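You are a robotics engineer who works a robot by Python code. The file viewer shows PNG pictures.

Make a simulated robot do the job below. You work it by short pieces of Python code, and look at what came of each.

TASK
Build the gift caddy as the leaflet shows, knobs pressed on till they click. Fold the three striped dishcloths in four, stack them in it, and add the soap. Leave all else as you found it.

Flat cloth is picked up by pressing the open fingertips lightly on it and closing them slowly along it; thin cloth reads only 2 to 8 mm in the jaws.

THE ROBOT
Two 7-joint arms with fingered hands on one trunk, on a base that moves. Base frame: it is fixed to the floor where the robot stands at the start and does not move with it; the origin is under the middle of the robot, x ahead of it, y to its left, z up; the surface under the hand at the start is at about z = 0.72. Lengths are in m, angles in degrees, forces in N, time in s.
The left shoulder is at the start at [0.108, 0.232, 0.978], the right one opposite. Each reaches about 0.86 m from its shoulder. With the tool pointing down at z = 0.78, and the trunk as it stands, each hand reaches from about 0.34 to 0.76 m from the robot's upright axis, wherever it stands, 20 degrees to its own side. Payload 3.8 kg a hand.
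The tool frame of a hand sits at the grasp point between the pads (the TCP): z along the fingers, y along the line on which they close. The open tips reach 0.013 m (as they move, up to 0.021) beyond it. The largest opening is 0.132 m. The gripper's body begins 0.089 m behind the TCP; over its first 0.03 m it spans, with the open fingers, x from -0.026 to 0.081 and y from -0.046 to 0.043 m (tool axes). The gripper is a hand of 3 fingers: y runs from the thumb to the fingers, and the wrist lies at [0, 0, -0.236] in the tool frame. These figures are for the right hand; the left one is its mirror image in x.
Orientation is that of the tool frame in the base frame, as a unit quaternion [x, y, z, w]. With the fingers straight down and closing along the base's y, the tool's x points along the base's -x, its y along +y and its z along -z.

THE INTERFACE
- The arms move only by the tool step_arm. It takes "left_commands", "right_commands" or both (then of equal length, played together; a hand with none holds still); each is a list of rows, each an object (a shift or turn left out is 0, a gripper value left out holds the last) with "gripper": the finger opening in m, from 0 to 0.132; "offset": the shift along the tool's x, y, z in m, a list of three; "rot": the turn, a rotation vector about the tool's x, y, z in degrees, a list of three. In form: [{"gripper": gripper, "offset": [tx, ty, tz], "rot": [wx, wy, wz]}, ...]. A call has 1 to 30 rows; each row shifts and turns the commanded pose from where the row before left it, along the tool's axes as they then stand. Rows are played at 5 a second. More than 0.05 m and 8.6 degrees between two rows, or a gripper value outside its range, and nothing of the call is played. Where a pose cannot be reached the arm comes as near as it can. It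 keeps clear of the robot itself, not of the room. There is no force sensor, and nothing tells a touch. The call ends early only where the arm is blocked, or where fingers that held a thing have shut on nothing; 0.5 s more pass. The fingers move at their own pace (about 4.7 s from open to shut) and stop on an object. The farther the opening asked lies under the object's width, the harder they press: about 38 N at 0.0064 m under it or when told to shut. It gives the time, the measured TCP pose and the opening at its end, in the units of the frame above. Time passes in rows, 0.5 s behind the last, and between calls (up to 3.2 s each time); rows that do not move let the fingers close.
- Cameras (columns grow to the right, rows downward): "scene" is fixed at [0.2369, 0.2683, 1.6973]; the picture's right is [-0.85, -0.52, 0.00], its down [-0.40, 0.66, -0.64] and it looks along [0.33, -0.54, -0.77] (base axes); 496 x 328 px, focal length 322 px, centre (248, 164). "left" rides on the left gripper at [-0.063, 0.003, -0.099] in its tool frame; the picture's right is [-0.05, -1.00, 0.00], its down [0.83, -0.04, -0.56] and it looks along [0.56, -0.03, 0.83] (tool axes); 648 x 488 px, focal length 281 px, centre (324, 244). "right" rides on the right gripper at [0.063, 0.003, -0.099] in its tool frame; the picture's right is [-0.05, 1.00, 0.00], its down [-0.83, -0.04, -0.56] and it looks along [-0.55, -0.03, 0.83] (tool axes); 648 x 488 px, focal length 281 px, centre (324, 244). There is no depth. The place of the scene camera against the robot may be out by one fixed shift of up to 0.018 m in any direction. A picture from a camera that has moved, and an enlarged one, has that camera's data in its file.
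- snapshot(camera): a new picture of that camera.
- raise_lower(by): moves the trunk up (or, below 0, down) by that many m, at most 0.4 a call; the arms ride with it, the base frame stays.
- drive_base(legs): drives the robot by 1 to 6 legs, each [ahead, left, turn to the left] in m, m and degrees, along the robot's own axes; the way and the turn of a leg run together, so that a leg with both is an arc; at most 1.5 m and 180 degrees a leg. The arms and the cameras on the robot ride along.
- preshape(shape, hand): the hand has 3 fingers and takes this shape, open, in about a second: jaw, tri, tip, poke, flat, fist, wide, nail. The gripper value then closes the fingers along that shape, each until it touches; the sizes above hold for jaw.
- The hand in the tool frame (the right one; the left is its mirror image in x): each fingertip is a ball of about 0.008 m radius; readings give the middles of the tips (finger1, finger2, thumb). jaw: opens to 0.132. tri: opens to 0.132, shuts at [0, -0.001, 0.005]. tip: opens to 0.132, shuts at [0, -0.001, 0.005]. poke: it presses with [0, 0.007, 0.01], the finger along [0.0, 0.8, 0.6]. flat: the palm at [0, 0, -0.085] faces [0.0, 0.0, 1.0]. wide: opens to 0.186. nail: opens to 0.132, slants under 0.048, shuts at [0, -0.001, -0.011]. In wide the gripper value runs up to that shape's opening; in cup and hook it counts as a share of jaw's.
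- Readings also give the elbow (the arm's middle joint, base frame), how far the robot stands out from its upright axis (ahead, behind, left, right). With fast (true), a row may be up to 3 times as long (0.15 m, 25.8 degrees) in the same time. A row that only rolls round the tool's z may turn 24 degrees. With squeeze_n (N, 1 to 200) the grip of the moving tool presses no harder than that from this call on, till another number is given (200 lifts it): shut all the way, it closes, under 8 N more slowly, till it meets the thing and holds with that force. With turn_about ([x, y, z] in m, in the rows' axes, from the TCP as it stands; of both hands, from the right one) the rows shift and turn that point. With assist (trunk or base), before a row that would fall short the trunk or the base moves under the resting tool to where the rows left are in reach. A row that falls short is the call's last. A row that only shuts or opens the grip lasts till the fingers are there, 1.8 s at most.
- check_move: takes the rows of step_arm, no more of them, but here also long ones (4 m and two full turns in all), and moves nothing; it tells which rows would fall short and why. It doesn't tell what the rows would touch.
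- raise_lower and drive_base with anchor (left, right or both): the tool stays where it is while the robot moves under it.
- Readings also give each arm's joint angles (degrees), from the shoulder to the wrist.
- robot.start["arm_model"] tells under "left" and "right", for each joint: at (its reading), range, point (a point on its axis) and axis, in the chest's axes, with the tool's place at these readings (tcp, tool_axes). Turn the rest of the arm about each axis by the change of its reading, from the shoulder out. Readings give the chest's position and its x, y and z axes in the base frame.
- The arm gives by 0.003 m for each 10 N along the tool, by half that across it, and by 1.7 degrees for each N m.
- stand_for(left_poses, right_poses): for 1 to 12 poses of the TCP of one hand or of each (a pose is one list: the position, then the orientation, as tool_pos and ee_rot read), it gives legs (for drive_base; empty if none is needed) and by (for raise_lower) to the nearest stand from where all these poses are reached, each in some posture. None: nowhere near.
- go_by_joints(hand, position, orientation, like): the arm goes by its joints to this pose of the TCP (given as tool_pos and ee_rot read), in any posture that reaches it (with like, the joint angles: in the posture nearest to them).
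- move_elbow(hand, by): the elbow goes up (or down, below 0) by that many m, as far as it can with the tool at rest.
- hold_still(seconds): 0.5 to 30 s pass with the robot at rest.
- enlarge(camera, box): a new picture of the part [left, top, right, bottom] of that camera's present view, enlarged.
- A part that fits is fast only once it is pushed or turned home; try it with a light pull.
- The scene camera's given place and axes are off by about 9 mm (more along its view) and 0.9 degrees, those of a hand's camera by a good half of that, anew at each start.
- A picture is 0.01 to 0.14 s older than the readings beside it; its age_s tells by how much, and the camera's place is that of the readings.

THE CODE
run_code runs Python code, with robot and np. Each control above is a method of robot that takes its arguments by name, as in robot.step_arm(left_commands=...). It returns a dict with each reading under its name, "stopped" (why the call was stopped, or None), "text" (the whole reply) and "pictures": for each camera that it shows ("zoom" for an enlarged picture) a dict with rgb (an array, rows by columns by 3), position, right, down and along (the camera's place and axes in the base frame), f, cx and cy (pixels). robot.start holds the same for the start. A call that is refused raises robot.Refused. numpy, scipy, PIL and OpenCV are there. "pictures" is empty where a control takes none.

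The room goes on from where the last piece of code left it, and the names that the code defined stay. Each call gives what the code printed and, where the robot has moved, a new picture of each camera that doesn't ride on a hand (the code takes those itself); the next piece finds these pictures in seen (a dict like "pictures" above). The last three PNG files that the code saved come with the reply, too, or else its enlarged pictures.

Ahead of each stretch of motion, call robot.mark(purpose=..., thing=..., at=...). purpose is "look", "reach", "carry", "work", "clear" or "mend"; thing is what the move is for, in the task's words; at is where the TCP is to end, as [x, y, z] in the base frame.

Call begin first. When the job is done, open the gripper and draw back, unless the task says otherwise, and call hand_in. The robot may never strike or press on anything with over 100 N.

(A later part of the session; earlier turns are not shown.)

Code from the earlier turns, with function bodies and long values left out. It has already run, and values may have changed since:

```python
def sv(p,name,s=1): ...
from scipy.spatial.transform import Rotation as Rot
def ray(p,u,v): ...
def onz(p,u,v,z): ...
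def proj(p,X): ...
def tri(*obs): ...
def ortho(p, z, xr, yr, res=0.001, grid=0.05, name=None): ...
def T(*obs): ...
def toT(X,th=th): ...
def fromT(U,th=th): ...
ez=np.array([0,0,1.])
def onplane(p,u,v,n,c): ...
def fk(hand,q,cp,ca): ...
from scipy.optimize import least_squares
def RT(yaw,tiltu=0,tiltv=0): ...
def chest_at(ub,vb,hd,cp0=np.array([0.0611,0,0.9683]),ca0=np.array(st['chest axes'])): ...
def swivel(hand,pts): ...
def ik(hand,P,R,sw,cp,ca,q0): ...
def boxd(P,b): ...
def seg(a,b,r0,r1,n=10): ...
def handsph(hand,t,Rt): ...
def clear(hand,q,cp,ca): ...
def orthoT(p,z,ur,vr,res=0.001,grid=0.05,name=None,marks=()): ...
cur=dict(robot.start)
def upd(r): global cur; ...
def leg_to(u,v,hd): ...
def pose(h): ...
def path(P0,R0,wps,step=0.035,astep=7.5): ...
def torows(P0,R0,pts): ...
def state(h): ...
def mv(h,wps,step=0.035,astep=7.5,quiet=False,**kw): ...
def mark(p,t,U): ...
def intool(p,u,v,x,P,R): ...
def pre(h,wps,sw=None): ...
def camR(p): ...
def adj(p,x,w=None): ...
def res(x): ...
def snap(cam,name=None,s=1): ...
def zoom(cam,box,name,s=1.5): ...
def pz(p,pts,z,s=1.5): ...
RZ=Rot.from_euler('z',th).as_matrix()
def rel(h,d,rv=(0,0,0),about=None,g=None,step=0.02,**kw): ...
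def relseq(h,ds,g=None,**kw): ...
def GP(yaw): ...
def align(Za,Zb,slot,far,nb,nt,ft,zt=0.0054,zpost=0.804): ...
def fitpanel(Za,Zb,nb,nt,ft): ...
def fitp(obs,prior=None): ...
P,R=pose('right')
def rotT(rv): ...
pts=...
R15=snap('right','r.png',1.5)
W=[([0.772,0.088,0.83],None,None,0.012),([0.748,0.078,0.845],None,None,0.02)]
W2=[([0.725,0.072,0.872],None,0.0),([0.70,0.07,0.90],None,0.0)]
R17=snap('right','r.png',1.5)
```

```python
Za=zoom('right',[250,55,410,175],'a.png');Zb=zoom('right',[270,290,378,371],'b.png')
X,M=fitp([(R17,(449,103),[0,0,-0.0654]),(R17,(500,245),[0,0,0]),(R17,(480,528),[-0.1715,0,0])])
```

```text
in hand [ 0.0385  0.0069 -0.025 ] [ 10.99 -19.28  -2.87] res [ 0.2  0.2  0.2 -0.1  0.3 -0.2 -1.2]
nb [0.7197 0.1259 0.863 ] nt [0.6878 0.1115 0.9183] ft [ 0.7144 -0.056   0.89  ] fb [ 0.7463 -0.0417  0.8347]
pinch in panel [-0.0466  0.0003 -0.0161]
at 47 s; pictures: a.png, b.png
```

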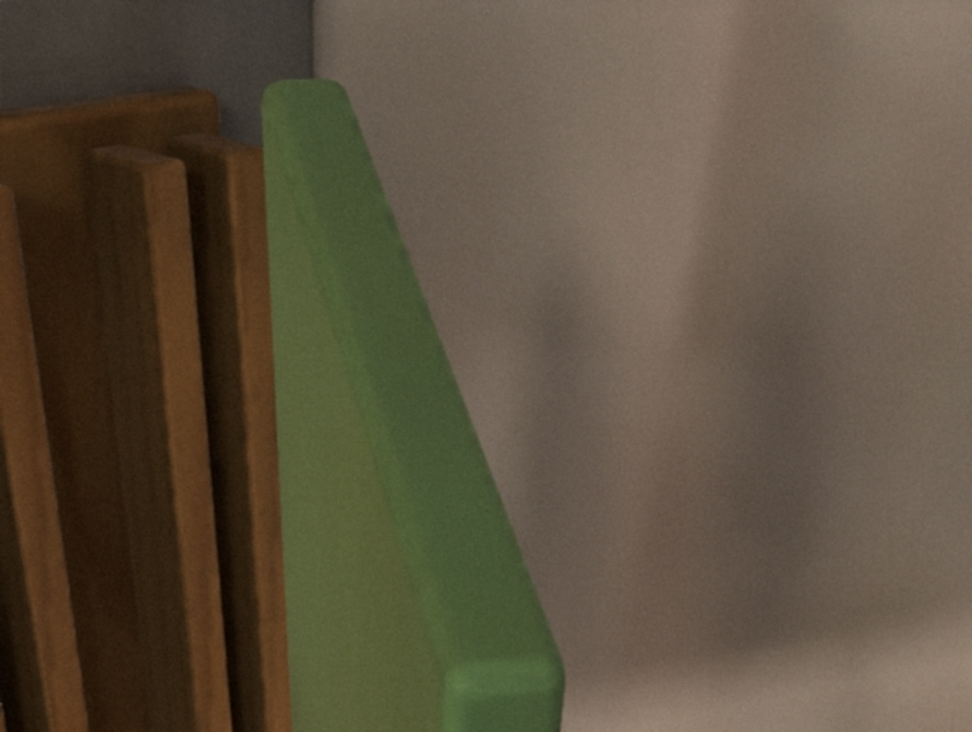

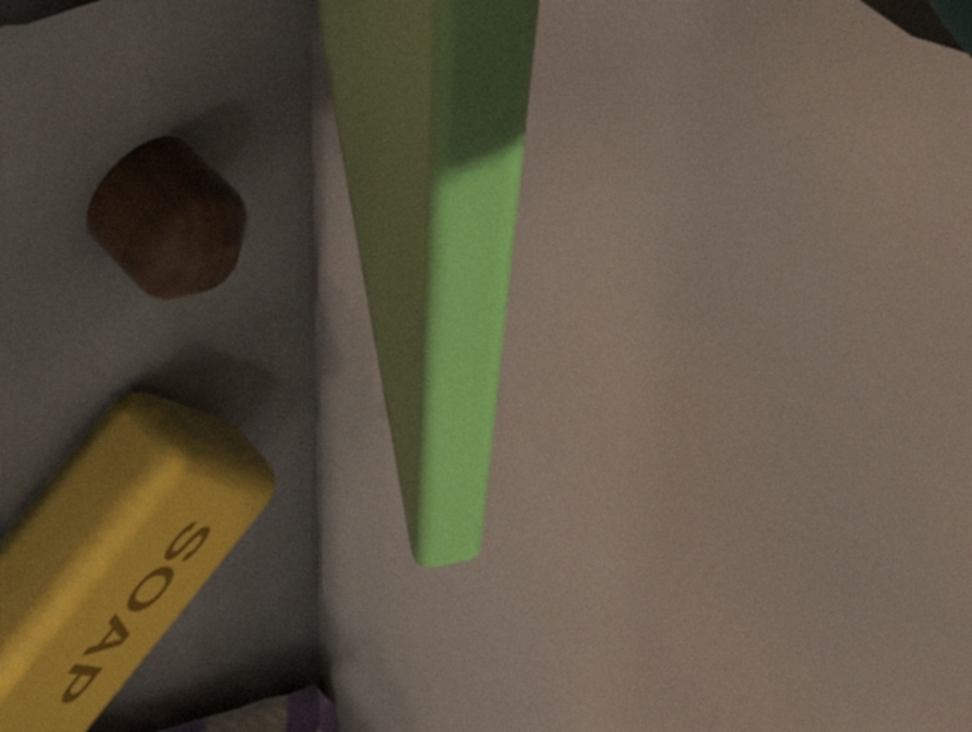

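```python
X,M=fitp([(Za,(304,79),[0,0,-0.0654]),(Za,(502,658),[0,0,0]),(Zb,(449,563),[-0.1708,0,0])])
def panel_goal(X,M,nt,yaw):
    P,R=pose('right');c0=fromT([np.cos(np.radians(yaw)),np.sin(np.radians(yaw)),0]);Ms=np.stack([c0,np.cross(ez,c0),ez],1)
    Q=Ms@M.T;return toT(fromT(nt)+Q@(P-fromT(X[1]))),Q@R
U1,R1_=panel_goal(X,M,[0.4505,0.147,0.804+0.0654+0.016],180)
Um,Rm=panel_goal(X,M,[0.55,0.13,0.804+0.0654+0.035],110)
print(U1,Um,(RZ.T@R1_).round(2))
W=[([0.64,0.07,0.902],None,None),(Um,Rm,None),(U1+[0,0,0.01],R1_,None),(U1,R1_,None)]
pre('right',W)
P,R=pose('right')
print(robot.check_move(right_commands=torows(P,R,[(fromT(w[0]),R if w[1] is None else w[1],None) for w in W]))['text'])
```

```text
in hand [ 0.0389  0.0067 -0.0259] [ 10.46 -19.27  -2.94] res [ 0.1  0.1  0.1 -0.   0.1 -0.  -1.8]
nb [0.7194 0.1264 0.8638] nt [0.687  0.112  0.9188] ft [ 0.7136 -0.0556  0.8905] fb [ 0.746  -0.0412  0.8355]
pinch in panel [-0.0472  0.     -0.0169]
[0.4961 0.146  0.8732] [0.5647 0.0868 0.8922] [[-0.94 -0.08  0.32]
 [-0.02  0.98  0.19]
 [-0.33  0.17 -0.93]]
  ik [0.5647 0.0868 0.8922] 0.01 4 [ 83. 110. -29. 118.  92. -94.  14.]
worst (0.044, 'palm', 'shelfR', array([0.6696, 0.0701, 0.9012])) end q [116. 129. -69. 130. 114. -70. -63.]
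every row is in reach
right fingertips at the last pose, as now bent (base frame): [[0.51, 0.014, 0.865], [0.531, 0.007, 0.873], [0.517, -0.006, 0.868]]
at 47 s; pictures: scene
```

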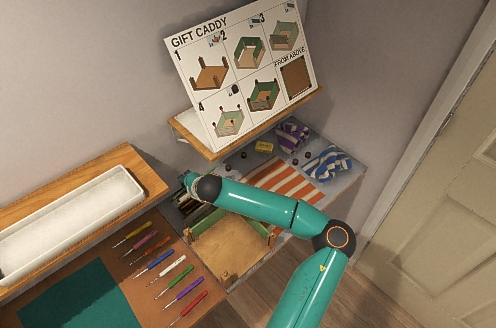

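```python
r=mv('right',W,step=0.03)
R18=snap('right','r.png',1.5);Za=zoom('right',[250,35,410,175],'a.png');Zb=zoom('right',[265,240,409,371],'b.png')
```

```text
t=51.3 right T [0.4962 0.1456 0.8721] x [-0.943 -0.021 -0.333] z [ 0.324  0.182 -0.929] w 0.0031 
   q [145.9, 127.8, -93.1, 130.7, 106.9, -79.3, -59.4] sw 94 elb [ 0.1623 -0.0352  1.0251] chest z 0.9681 [(0.144, 'wrist', 'shelfL'), (0.148, 'palm', 'shelfL')]
at 51 s; pictures: scene, r.png, a.png, b.png
```

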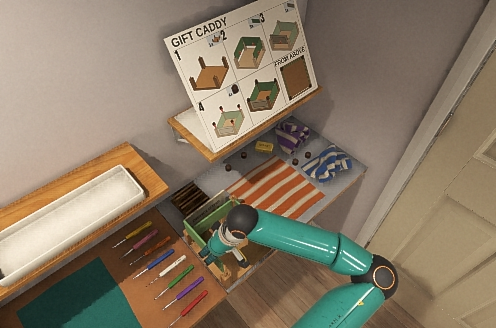

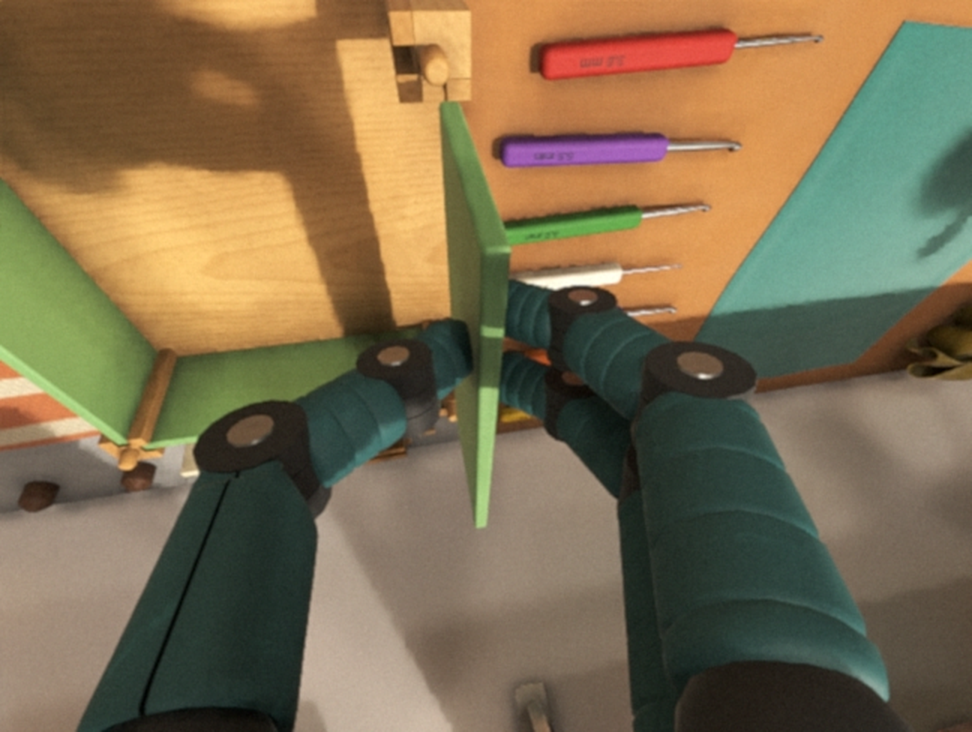

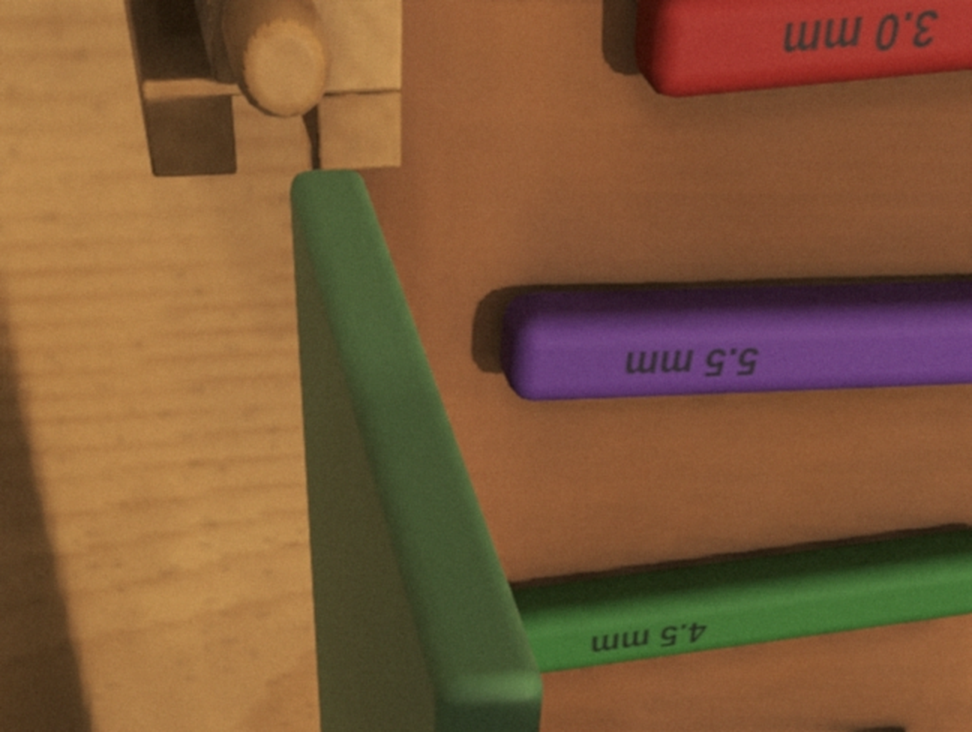

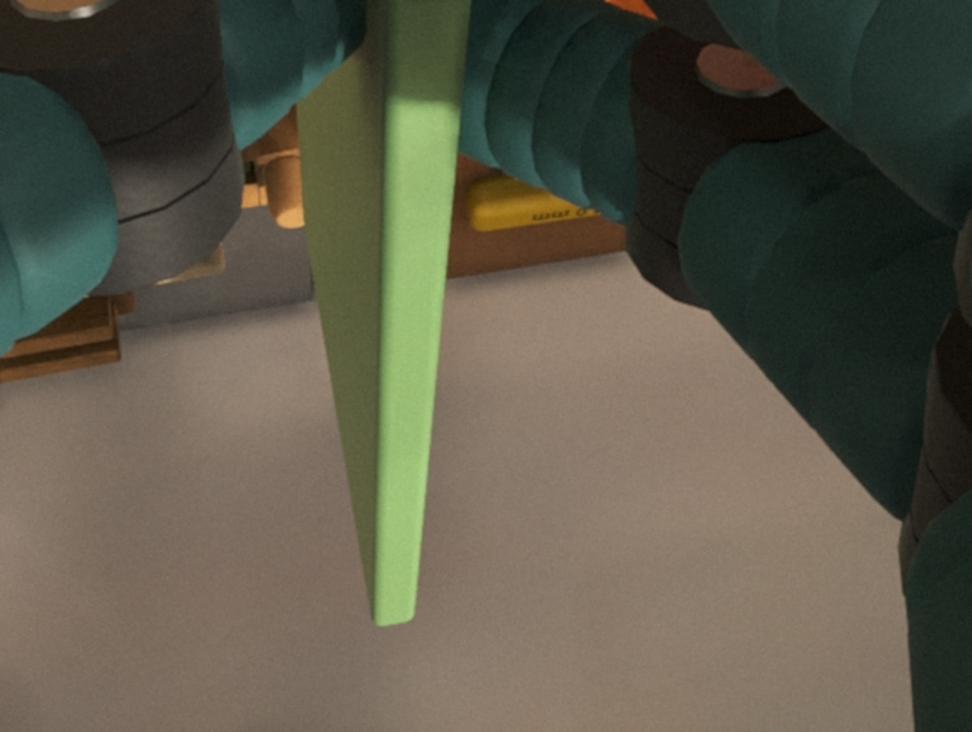

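```python
H=0.09275;ZP=0.804;PEG=0.0095
def fitc(obs):
    def pts(x,m): return fromT(np.array(m)@Rot.from_rotvec(x[3:]).as_matrix().T+x[:3])
    def f(x): return np.r_[np.concatenate([(proj(o[0],pts(x,o[2]))*1.5-o[1])/(o[3] if len(o)>3 else 1) for o in obs]),x[3:5]/0.004]
    s=least_squares(f,[0.538,0.0545,ZP,0,0,0],x_scale=0.01)
    print('caddy',s.x[:3].round(4),np.degrees(s.x[3:]).round(2),'res',s.fun.round(1));return lambda m:toT(pts(s.x,m))
C=fitc([(Za,(155,176),[-H+.011,H-.011,0]),(Za,(235,174),[-H+.011,H-.0037,0]),(Za,(320,168),[-H+.011,H+.0037,0]),(Za,(400,166),[-H+.011,H+.011,0]),(Za,(401,91),[-H+.0051,H+.011,0]),(Za,(144,97),[-H+.0037,H-.011,0]),(Za,(283,62),[-H,H,PEG],2),(Zb,(292,219),[H,H,PEG],2),(R18,(127,463),[H,-H,PEG],1.5),(R18,(167,350),[H-.011,-H+.011,-0.066],2)])
X,M=fitp([(Za,(326,170),[0,0,-0.0654]),(Za,(487,671),[0,0,0]),(Zb,(395,624),[-0.1708,0,0])])
print('slot near',C([-H+.0051,H,0]),'far',C([H-.0051,H,0]))
Zs=zoom('scene',[170,200,253,290],'c.png',2)
```

```text
caddy [0.538  0.0513 0.8025] [-0.28 -0.21 -0.08] res [ -0.1   2.7   2.2   1.2  -0.6   3.7  -0.9   2.3  -1.7   2.6  -0.2 -13.4
   0.6   3.3   2.4  -2.2   0.6   2.7   2.7   0.3  -1.2  -0.9]
in hand [ 0.0393  0.0061 -0.0261] [  9.86 -19.48  -2.6 ] res [ 0.1  0.1  0.1 -0.   0.1 -0.1 -1.9]
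nb [0.4499 0.1464 0.8189] nt [0.4501 0.1461 0.8843] ft [0.6221 0.1473 0.8837] fb [0.6219 0.1476 0.8183]
pinch in panel [-0.0477 -0.     -0.0167]
slot near [0.4504 0.1442 0.8017] far [0.6257 0.1439 0.8024]
at 51 s; pictures: c.png
```

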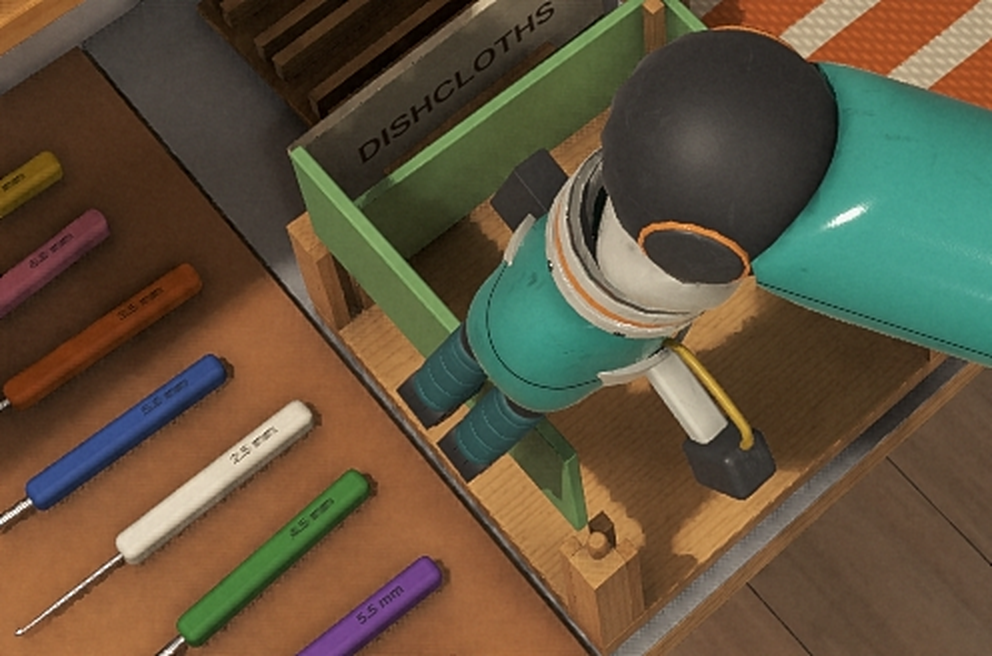

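```python
def fix(d,rv,A,downs,h='right'):
    P,R=pose(h);Q=rotT(rv);A=fromT(A);P1=A+Q@(P-A)+fromT(d)
    pts=[(P1-[0,0,z],Q@R,None) for z in downs]
    r=upd(robot.step_arm(**{h+'_commands':torows(P,R,pts)}));state(h)
fix([0.0014,-0.0022,0],[0,-0.35,-0.5],X[0],[0.003,0.008,0.0135])
Za=zoom('right',[250,35,410,175],'a.png');Zb=zoom('right',[265,240,409,371],'b.png');R19=snap('right');Zc=zoom('right',[250,20,358,101],'c.png')
```

```text
t=52.2 right T [0.4974 0.1425 0.8592] x [-0.944 -0.011 -0.33 ] z [ 0.323  0.178 -0.929] w 0.0031 
   q [144.5, 128.3, -94.5, 131.2, 105.4, -77.1, -59.6] sw 93 elb [ 0.1589 -0.034   1.0251] chest z 0.9681 [(0.146, 'wrist', 'shelfL'), (0.15, 'palm', 'shelfL')]
at 52 s; pictures: scene, a.png, b.png, c.png
```

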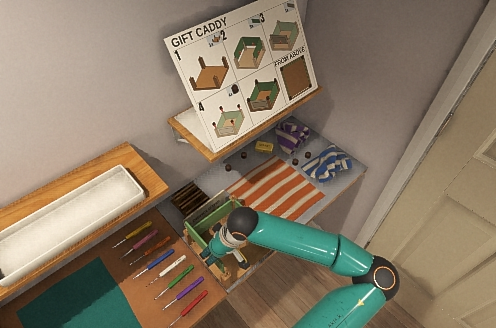

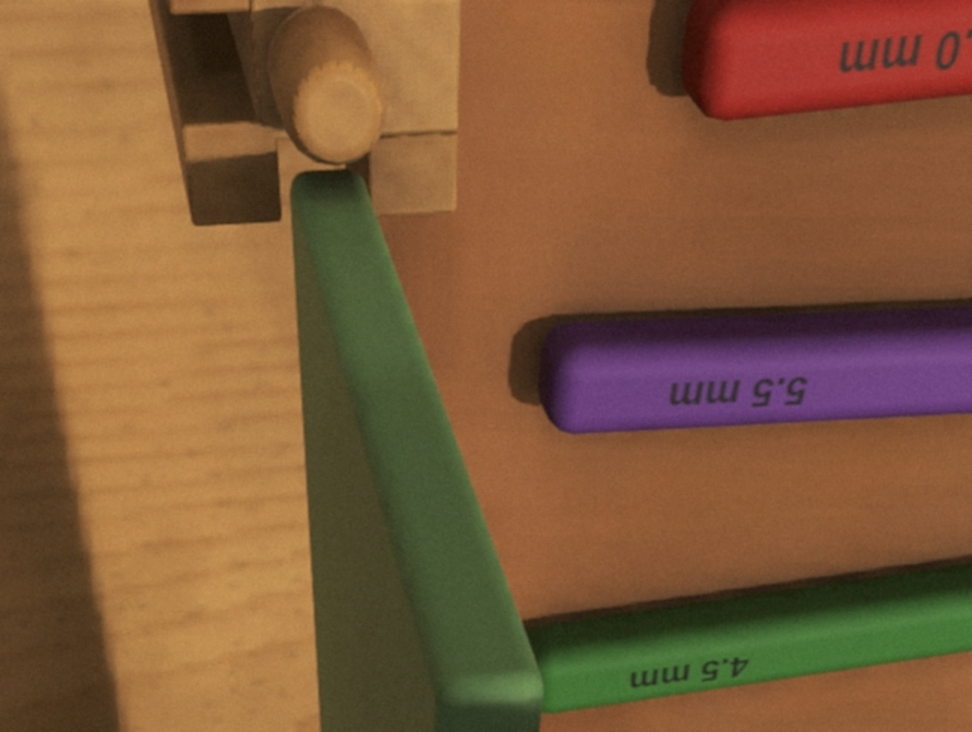

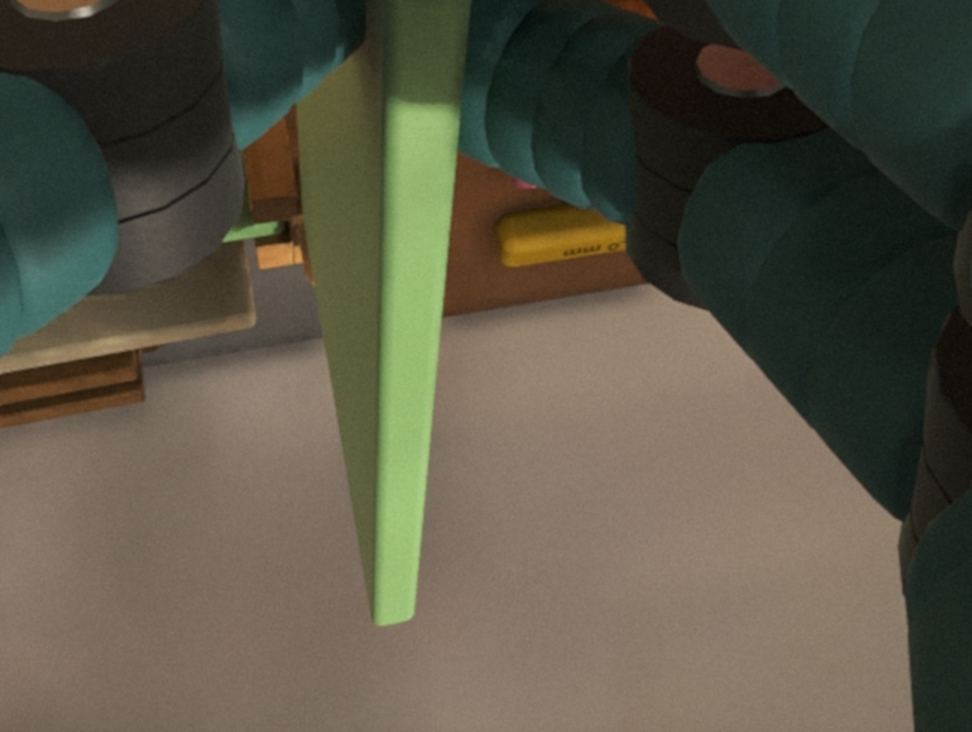

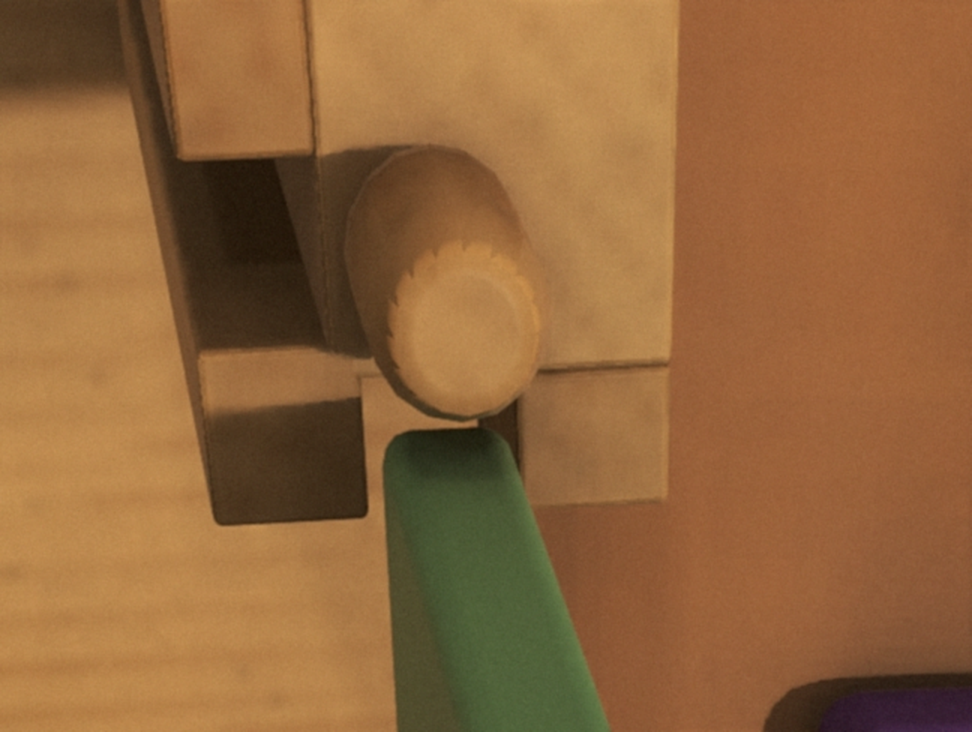

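```python
C=fitc([(Zc,(216,525),[-H+.011,H-.011,0],1.5),(Zc,(367,516),[-H+.011,H-.0037,0],1.5),(Zc,(667,498),[-H+.011,H+.011,0],1.5),(Zc,(669,363),[-H+.0051,H+.011,0],1.5),(Zc,(200,350),[-H+.0037,H-.011,0],1.5),(Zc,(178,160),[-H-.0037,H-.011,0],1.5),(Zc,(359,377),[-H+.0051,H-.0037,0],1.5),(Zc,(465,337),[-H,H,PEG],3),
 (Zb,(260,269),[H+.011,H-.011,0]),(Zb,(252,200),[H-.011,H-.011,0]),(Zb,(300,196),[H-.011,H-.0037,0],2)])
X,M=fitp([(Za,(326,170),[0,0,-0.0654]),(Za,(487,671),[0,0,0]),(Zb,(395,624),[-0.1708,0,0])])
print('slot near',C([-H+.0051,H,0]),'far',C([H-.0051,H,0]))
```

```text
caddy [0.5375 0.0513 0.8029] [-0.13  0.03 -0.15] res [ 0.5 -0.7  0.9 -0.2 -0.5  1.   0.2  0.7 -1.1  1.1 -0.2 -0.9  0.5  1.1
 -0.6 -3.3 -0.1 -0.7  0.7  0.9 -1.  -1.  -0.6  0.1]
in hand [ 0.0393  0.0064 -0.0261] [  9.82 -19.42  -2.53] res [ 0.   0.   0.1 -0.   0.1 -0.  -1.2]
nb [0.4511 0.144  0.8061] nt [0.4514 0.1437 0.8715] ft [0.6234 0.1434 0.8707] fb [0.6231 0.1437 0.8054]
pinch in panel [-0.0477  0.0003 -0.0168]
slot near [0.4501 0.1443 0.8027] far [0.6254 0.1438 0.8026]
at 52 s; pictures: none, as the robot has not moved
```

```python
mark('work','green panel',[0.497,0.1425,0.791])
relseq('right',[[0,0.0002,-0.002],[0,0,-0.003],[0,0,-0.004],[0,0,-0.005]])
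Za=zoom('right',[250,35,410,175],'a.png');Zb=zoom('right',[265,240,409,371],'b.png')
```

```text
t=53.4 right T [0.4972 0.1431 0.8451] x [-0.944 -0.013 -0.331] z [ 0.323  0.179 -0.929] w 0.0031 
   q [142.9, 128.7, -96.1, 132.2, 103.8, -74.5, -59.7] sw 91 elb [ 0.1566 -0.0336  1.025 ] chest z 0.9681 [(0.15, 'wrist', 'shelfL'), (0.155, 'palm', 'shelfL')]
at 53 s; pictures: scene, a.png, b.png
```

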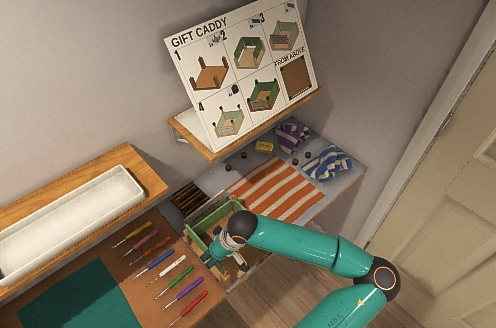

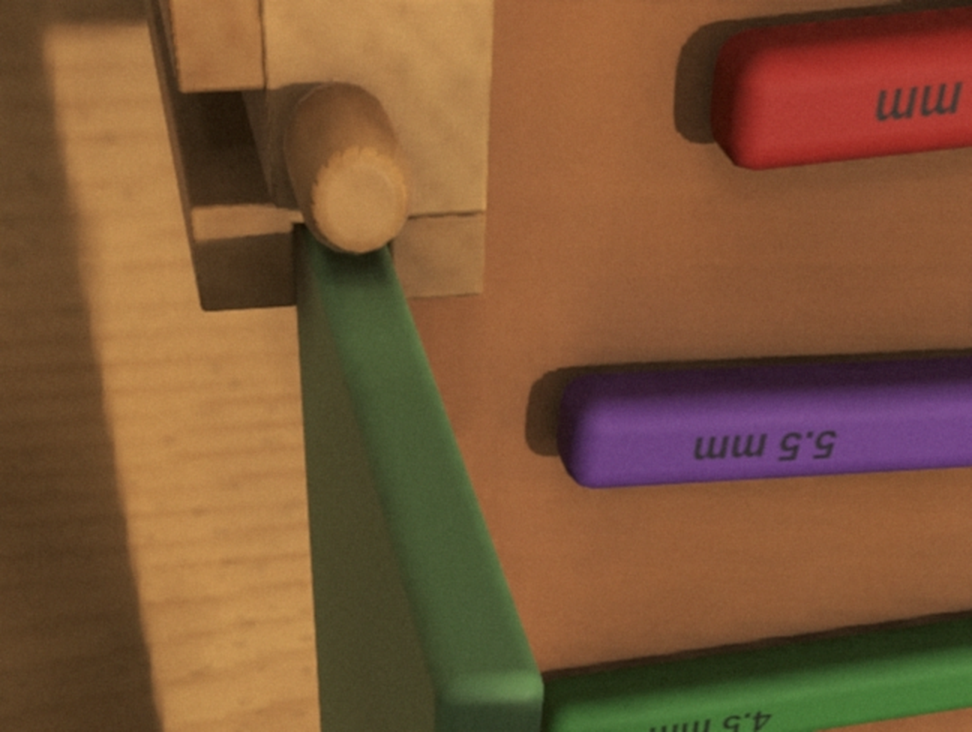

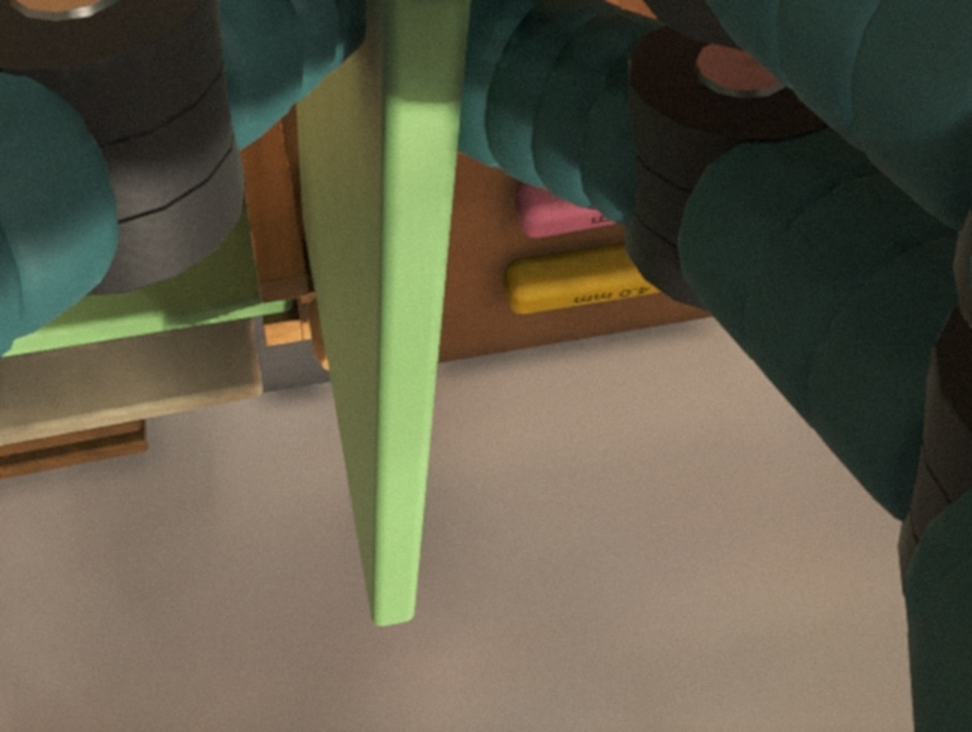

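```python
relseq('right',[[0,0,-0.007],[0,0,-0.010],[0,0,-0.012],[0,0,-0.012],[0,0,-0.008],[0,0,-0.0055]])
R8=snap('right','r.png',1.5);Zs=zoom('scene',[170,200,253,290],'c.png',2)
```

```text
t=55.0 right T [0.4975 0.143  0.7907] x [-0.943 -0.013 -0.333] z [ 0.325  0.177 -0.929] w 0.0031 
   q [136.7, 128.7, -102.5, 134.5, 96.9, -63.9, -59.7] sw 83 elb [ 0.1543 -0.0334  1.0289] chest z 0.9681 [(0.128, 'cam', 'table'), (0.137, 'palm', 'table')]
at 55 s; pictures: scene, r.png, c.png
```

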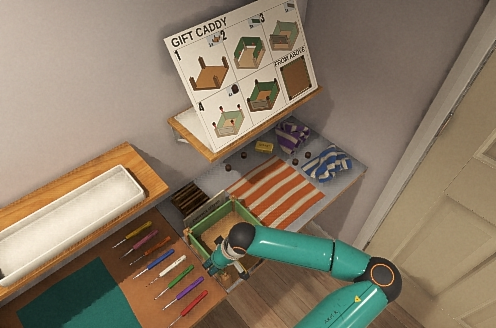

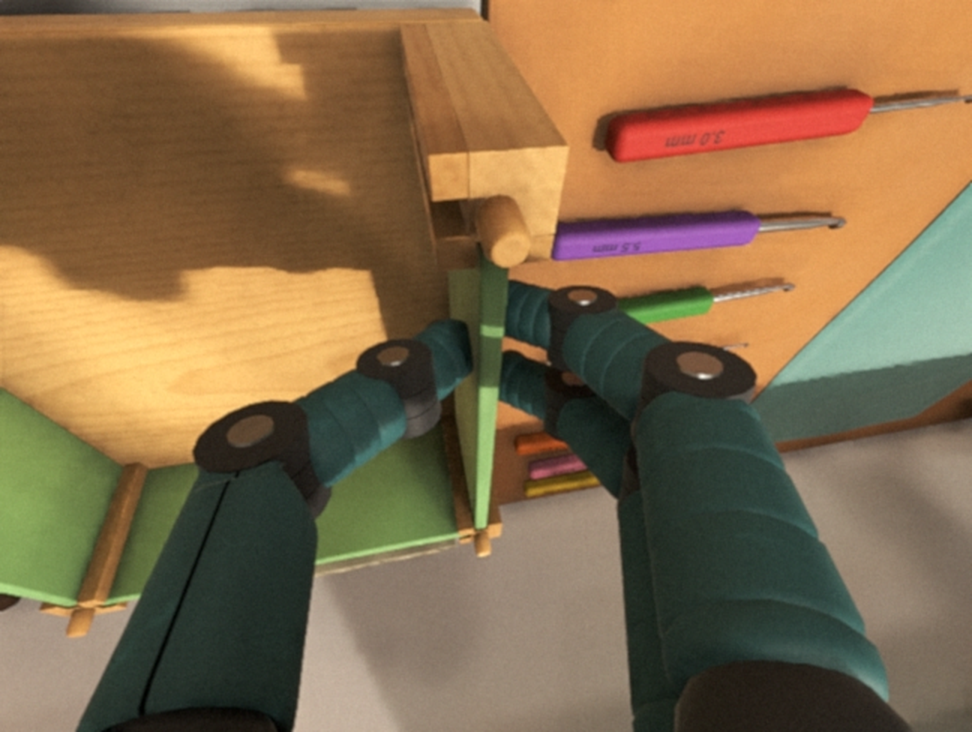

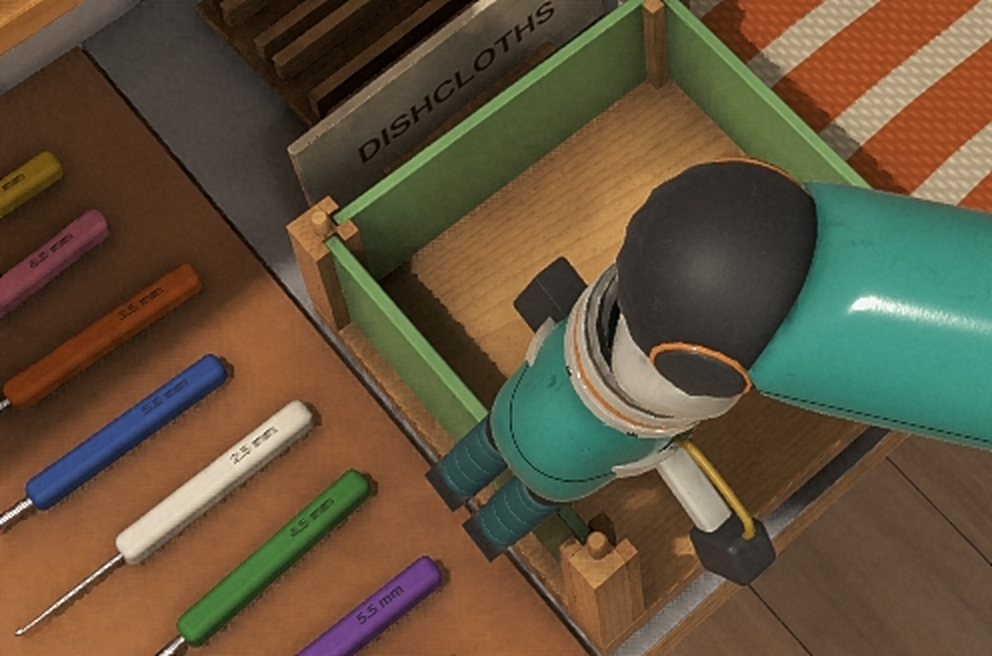

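```python
P,R=pose('right')
mark('clear','green panel',[0.497,0.143,0.83])
r=upd(robot.step_arm(right_commands=torows(P,R,[(P+[0,0,-0.0005],R,None),(P+[0,0,-0.0005],R,0.02)])))
mark('reach','label panel',[0.6865,0.092,0.7925])
W=[([0.497,0.143,0.83],None,0.02,0.02),([0.55,0.105,0.85],RT(125,8),0.018),([0.60,0.093,0.845],GP(90),0.018),([0.67,0.093,0.833],GP(90),0.018),([0.6865,0.093,0.815],GP(90),0.018,0.02)]
pre('right',W)
r=mv('right',W)
R9=snap('right','r.png',1.5);Z9=zoom('right',[250,170,394,278],'a.png',1.5)
```

```text
worst (0.018, 'fore', 'shelfR', array([0.6865, 0.093 , 0.815 ])) end q [121.  85. -80.  76. 100. -90.  18.]
t=60.7 right T [0.6864 0.093  0.8154] x [-0.005  1.    -0.001] z [ 0.047 -0.    -0.999] w 0.0179 
   q [133.1, 85.3, -98.9, 76.1, 106.4, -84.2, 16.3] sw 75 elb [0.3813 0.0348 1.0591] chest z 0.9683 [(0.02, 'fore', 'shelfR'), (0.027, 'wrist', 'shelfL')]
at 61 s; pictures: scene, r.png, a.png
```

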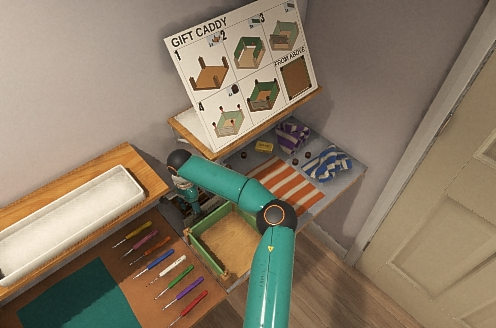

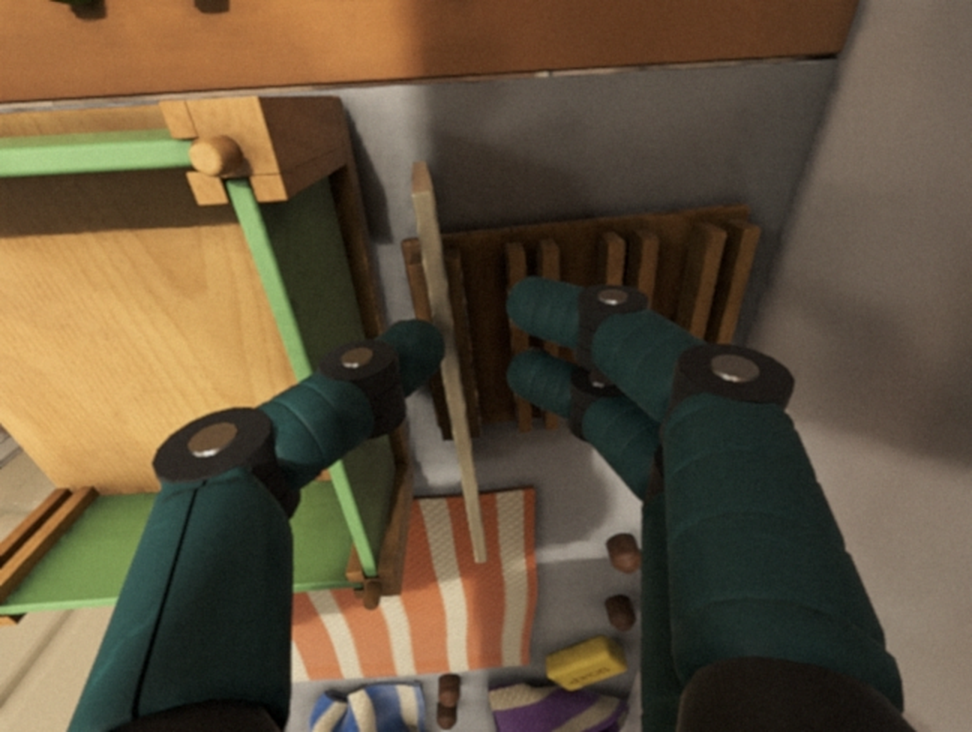

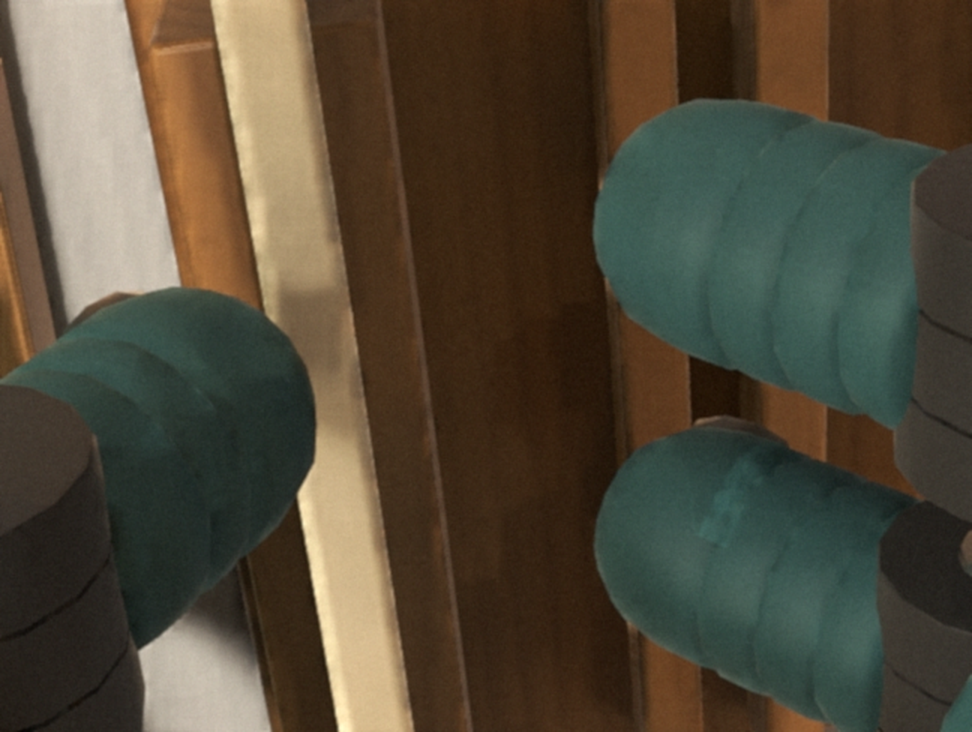

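```python
e=pz(R9,[(423,194),(480,561)],0.798);print(e)
a=(e[0]-e[1]);yaw=np.degrees(np.arctan2(a[1],a[0]));a/=np.linalg.norm(a);c=e[0]-a*0.044;print(yaw,c)
W=[([c[0]+0.0002,c[1],0.813],GP(yaw),0.018),([c[0]+0.0002,c[1],0.7925],GP(yaw),0.018,0.011)]
pre('right',W)
r=mv('right',W)
R10=snap('right','r.png',1.5)
```

```text
[[ 0.67472  0.13308]
 [ 0.68045 -0.03751]]
91.92380228075979 [0.6761971 0.0891048]
worst (0.017, 'fore', 'shelfR', array([0.6764, 0.0891, 0.813 ])) end q [129.  87. -96.  80. 105. -82.  16.]
t=61.6 right T [0.6761 0.0893 0.7918] x [-0.032  0.999 -0.001] z [ 0.047  0.    -0.999] w 0.0179 
   q [130.4, 87.3, -98.8, 79.7, 105.6, -81.1, 15.8] sw 74 elb [0.3737 0.0264 1.0518] chest z 0.9683 [(0.018, 'fore', 'shelfR'), (0.024, 'wrist', 'shelfR')]
at 62 s; pictures: scene, r.png
```

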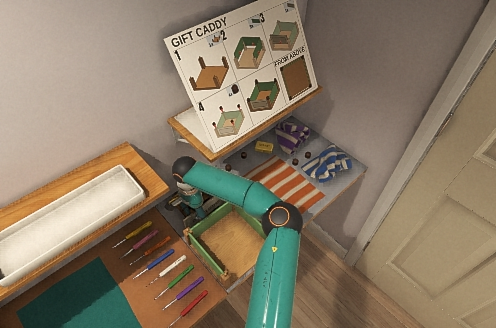

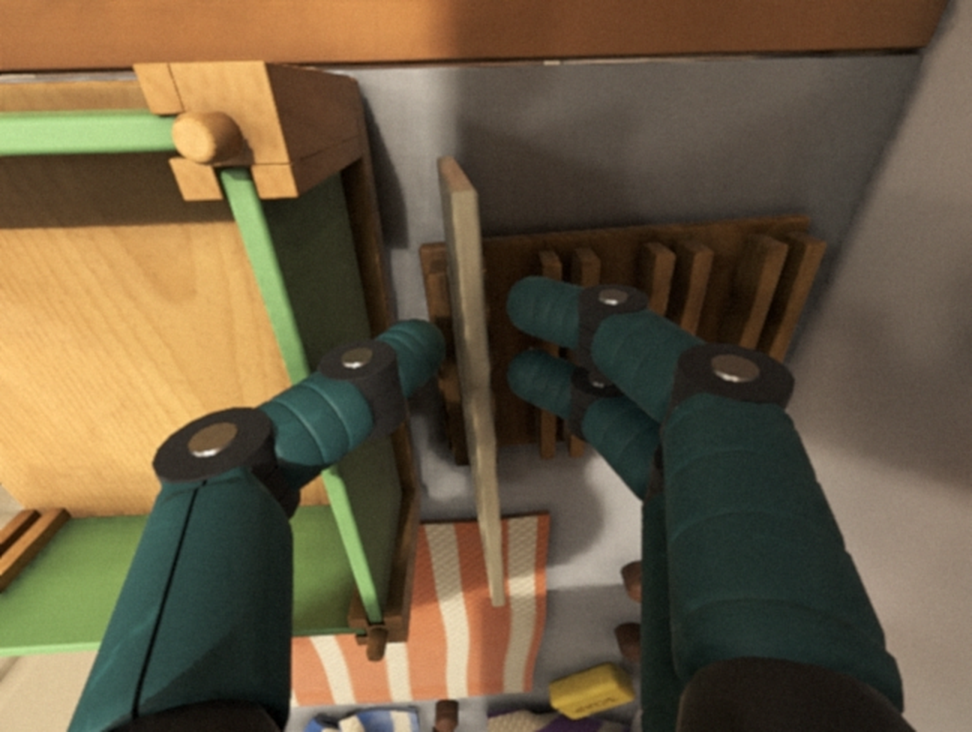

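```python
r=upd(robot.step_arm(right_commands=[dict(gripper=0.0)],squeeze_n=25));print(cur['right_width'])
W=[([0.6762,0.0895,0.815],GP(yaw),None,0.012),([0.675,0.092,0.85],GP(90),None),([0.668,0.093,0.88],GP(90),None),([0.63,0.093,0.888],GP(90),None),([0.48,0.096,0.888],GP(90),None),([0.445,0.096,0.878],GP(90),None)]
pre('right',W)
if cur['right_width']>0.0015:
    mark('carry','label panel',[0.445,0.096,0.798])
    r=mv('right',W,step=0.032)
    R11=snap('right','r.png',1.5);Za=zoom('right',[250,60,370,150],'a.png');Zb=zoom('right',[275,290,399,420],'b.png')
```

```text
0.0014
  ik [0.5925 0.0937 0.888 ] 0.01 5 [ 170.   99. -127.   96.  109.  -90.   23.]
  ik [0.555  0.0945 0.888 ] 0.02 13 [ 170.  106. -122.  104.  106.  -95.   27.]
worst (0.018, 'fore', 'shelfR', array([0.6761, 0.0893, 0.8035])) end q [ 92. 132. -48. 124. 120. -85.  24.]
at 63 s; pictures: scene
```

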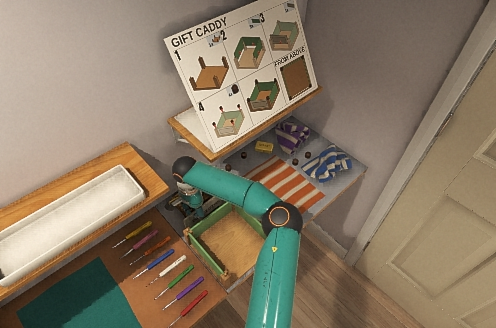

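```python
print(cur['right_fingertips']);R10=snap('right','r.png',1.5)
```

```text
[[0.0122, 0.008, 0.005], [-0.0114, 0.0071, 0.0053], [0.0, -0.0087, 0.0045]]
at 63 s; pictures: r.png
```

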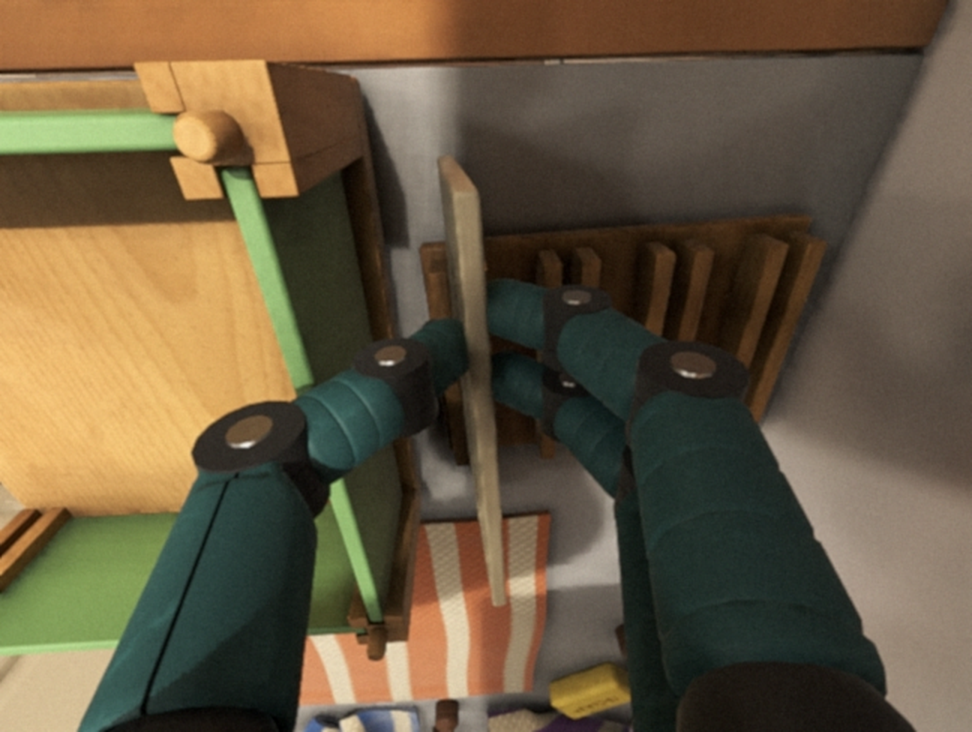

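```python
mark('carry','label panel',[0.445,0.096,0.798])
r=mv('right',W,step=0.032)
R11=snap('right','r.png',1.5);Za=zoom('right',[250,60,370,150],'a.png');Zb=zoom('right',[275,290,399,420],'b.png')
```

```text
t=66.2 right T [0.4442 0.0957 0.8768] x [0.003 1.    0.002] z [ 0.054  0.002 -0.999] w 0.0011 
   q [147.2, 125.3, -91.5, 126.2, 108.1, -101.4, 32.2] sw 96 elb [ 0.1756 -0.0345  1.031 ] chest z 0.9687 [(0.157, 'palm', 'shelfL'), (0.159, 'palm', 'shelfR')]
at 66 s; pictures: scene, r.png, a.png, b.png
```

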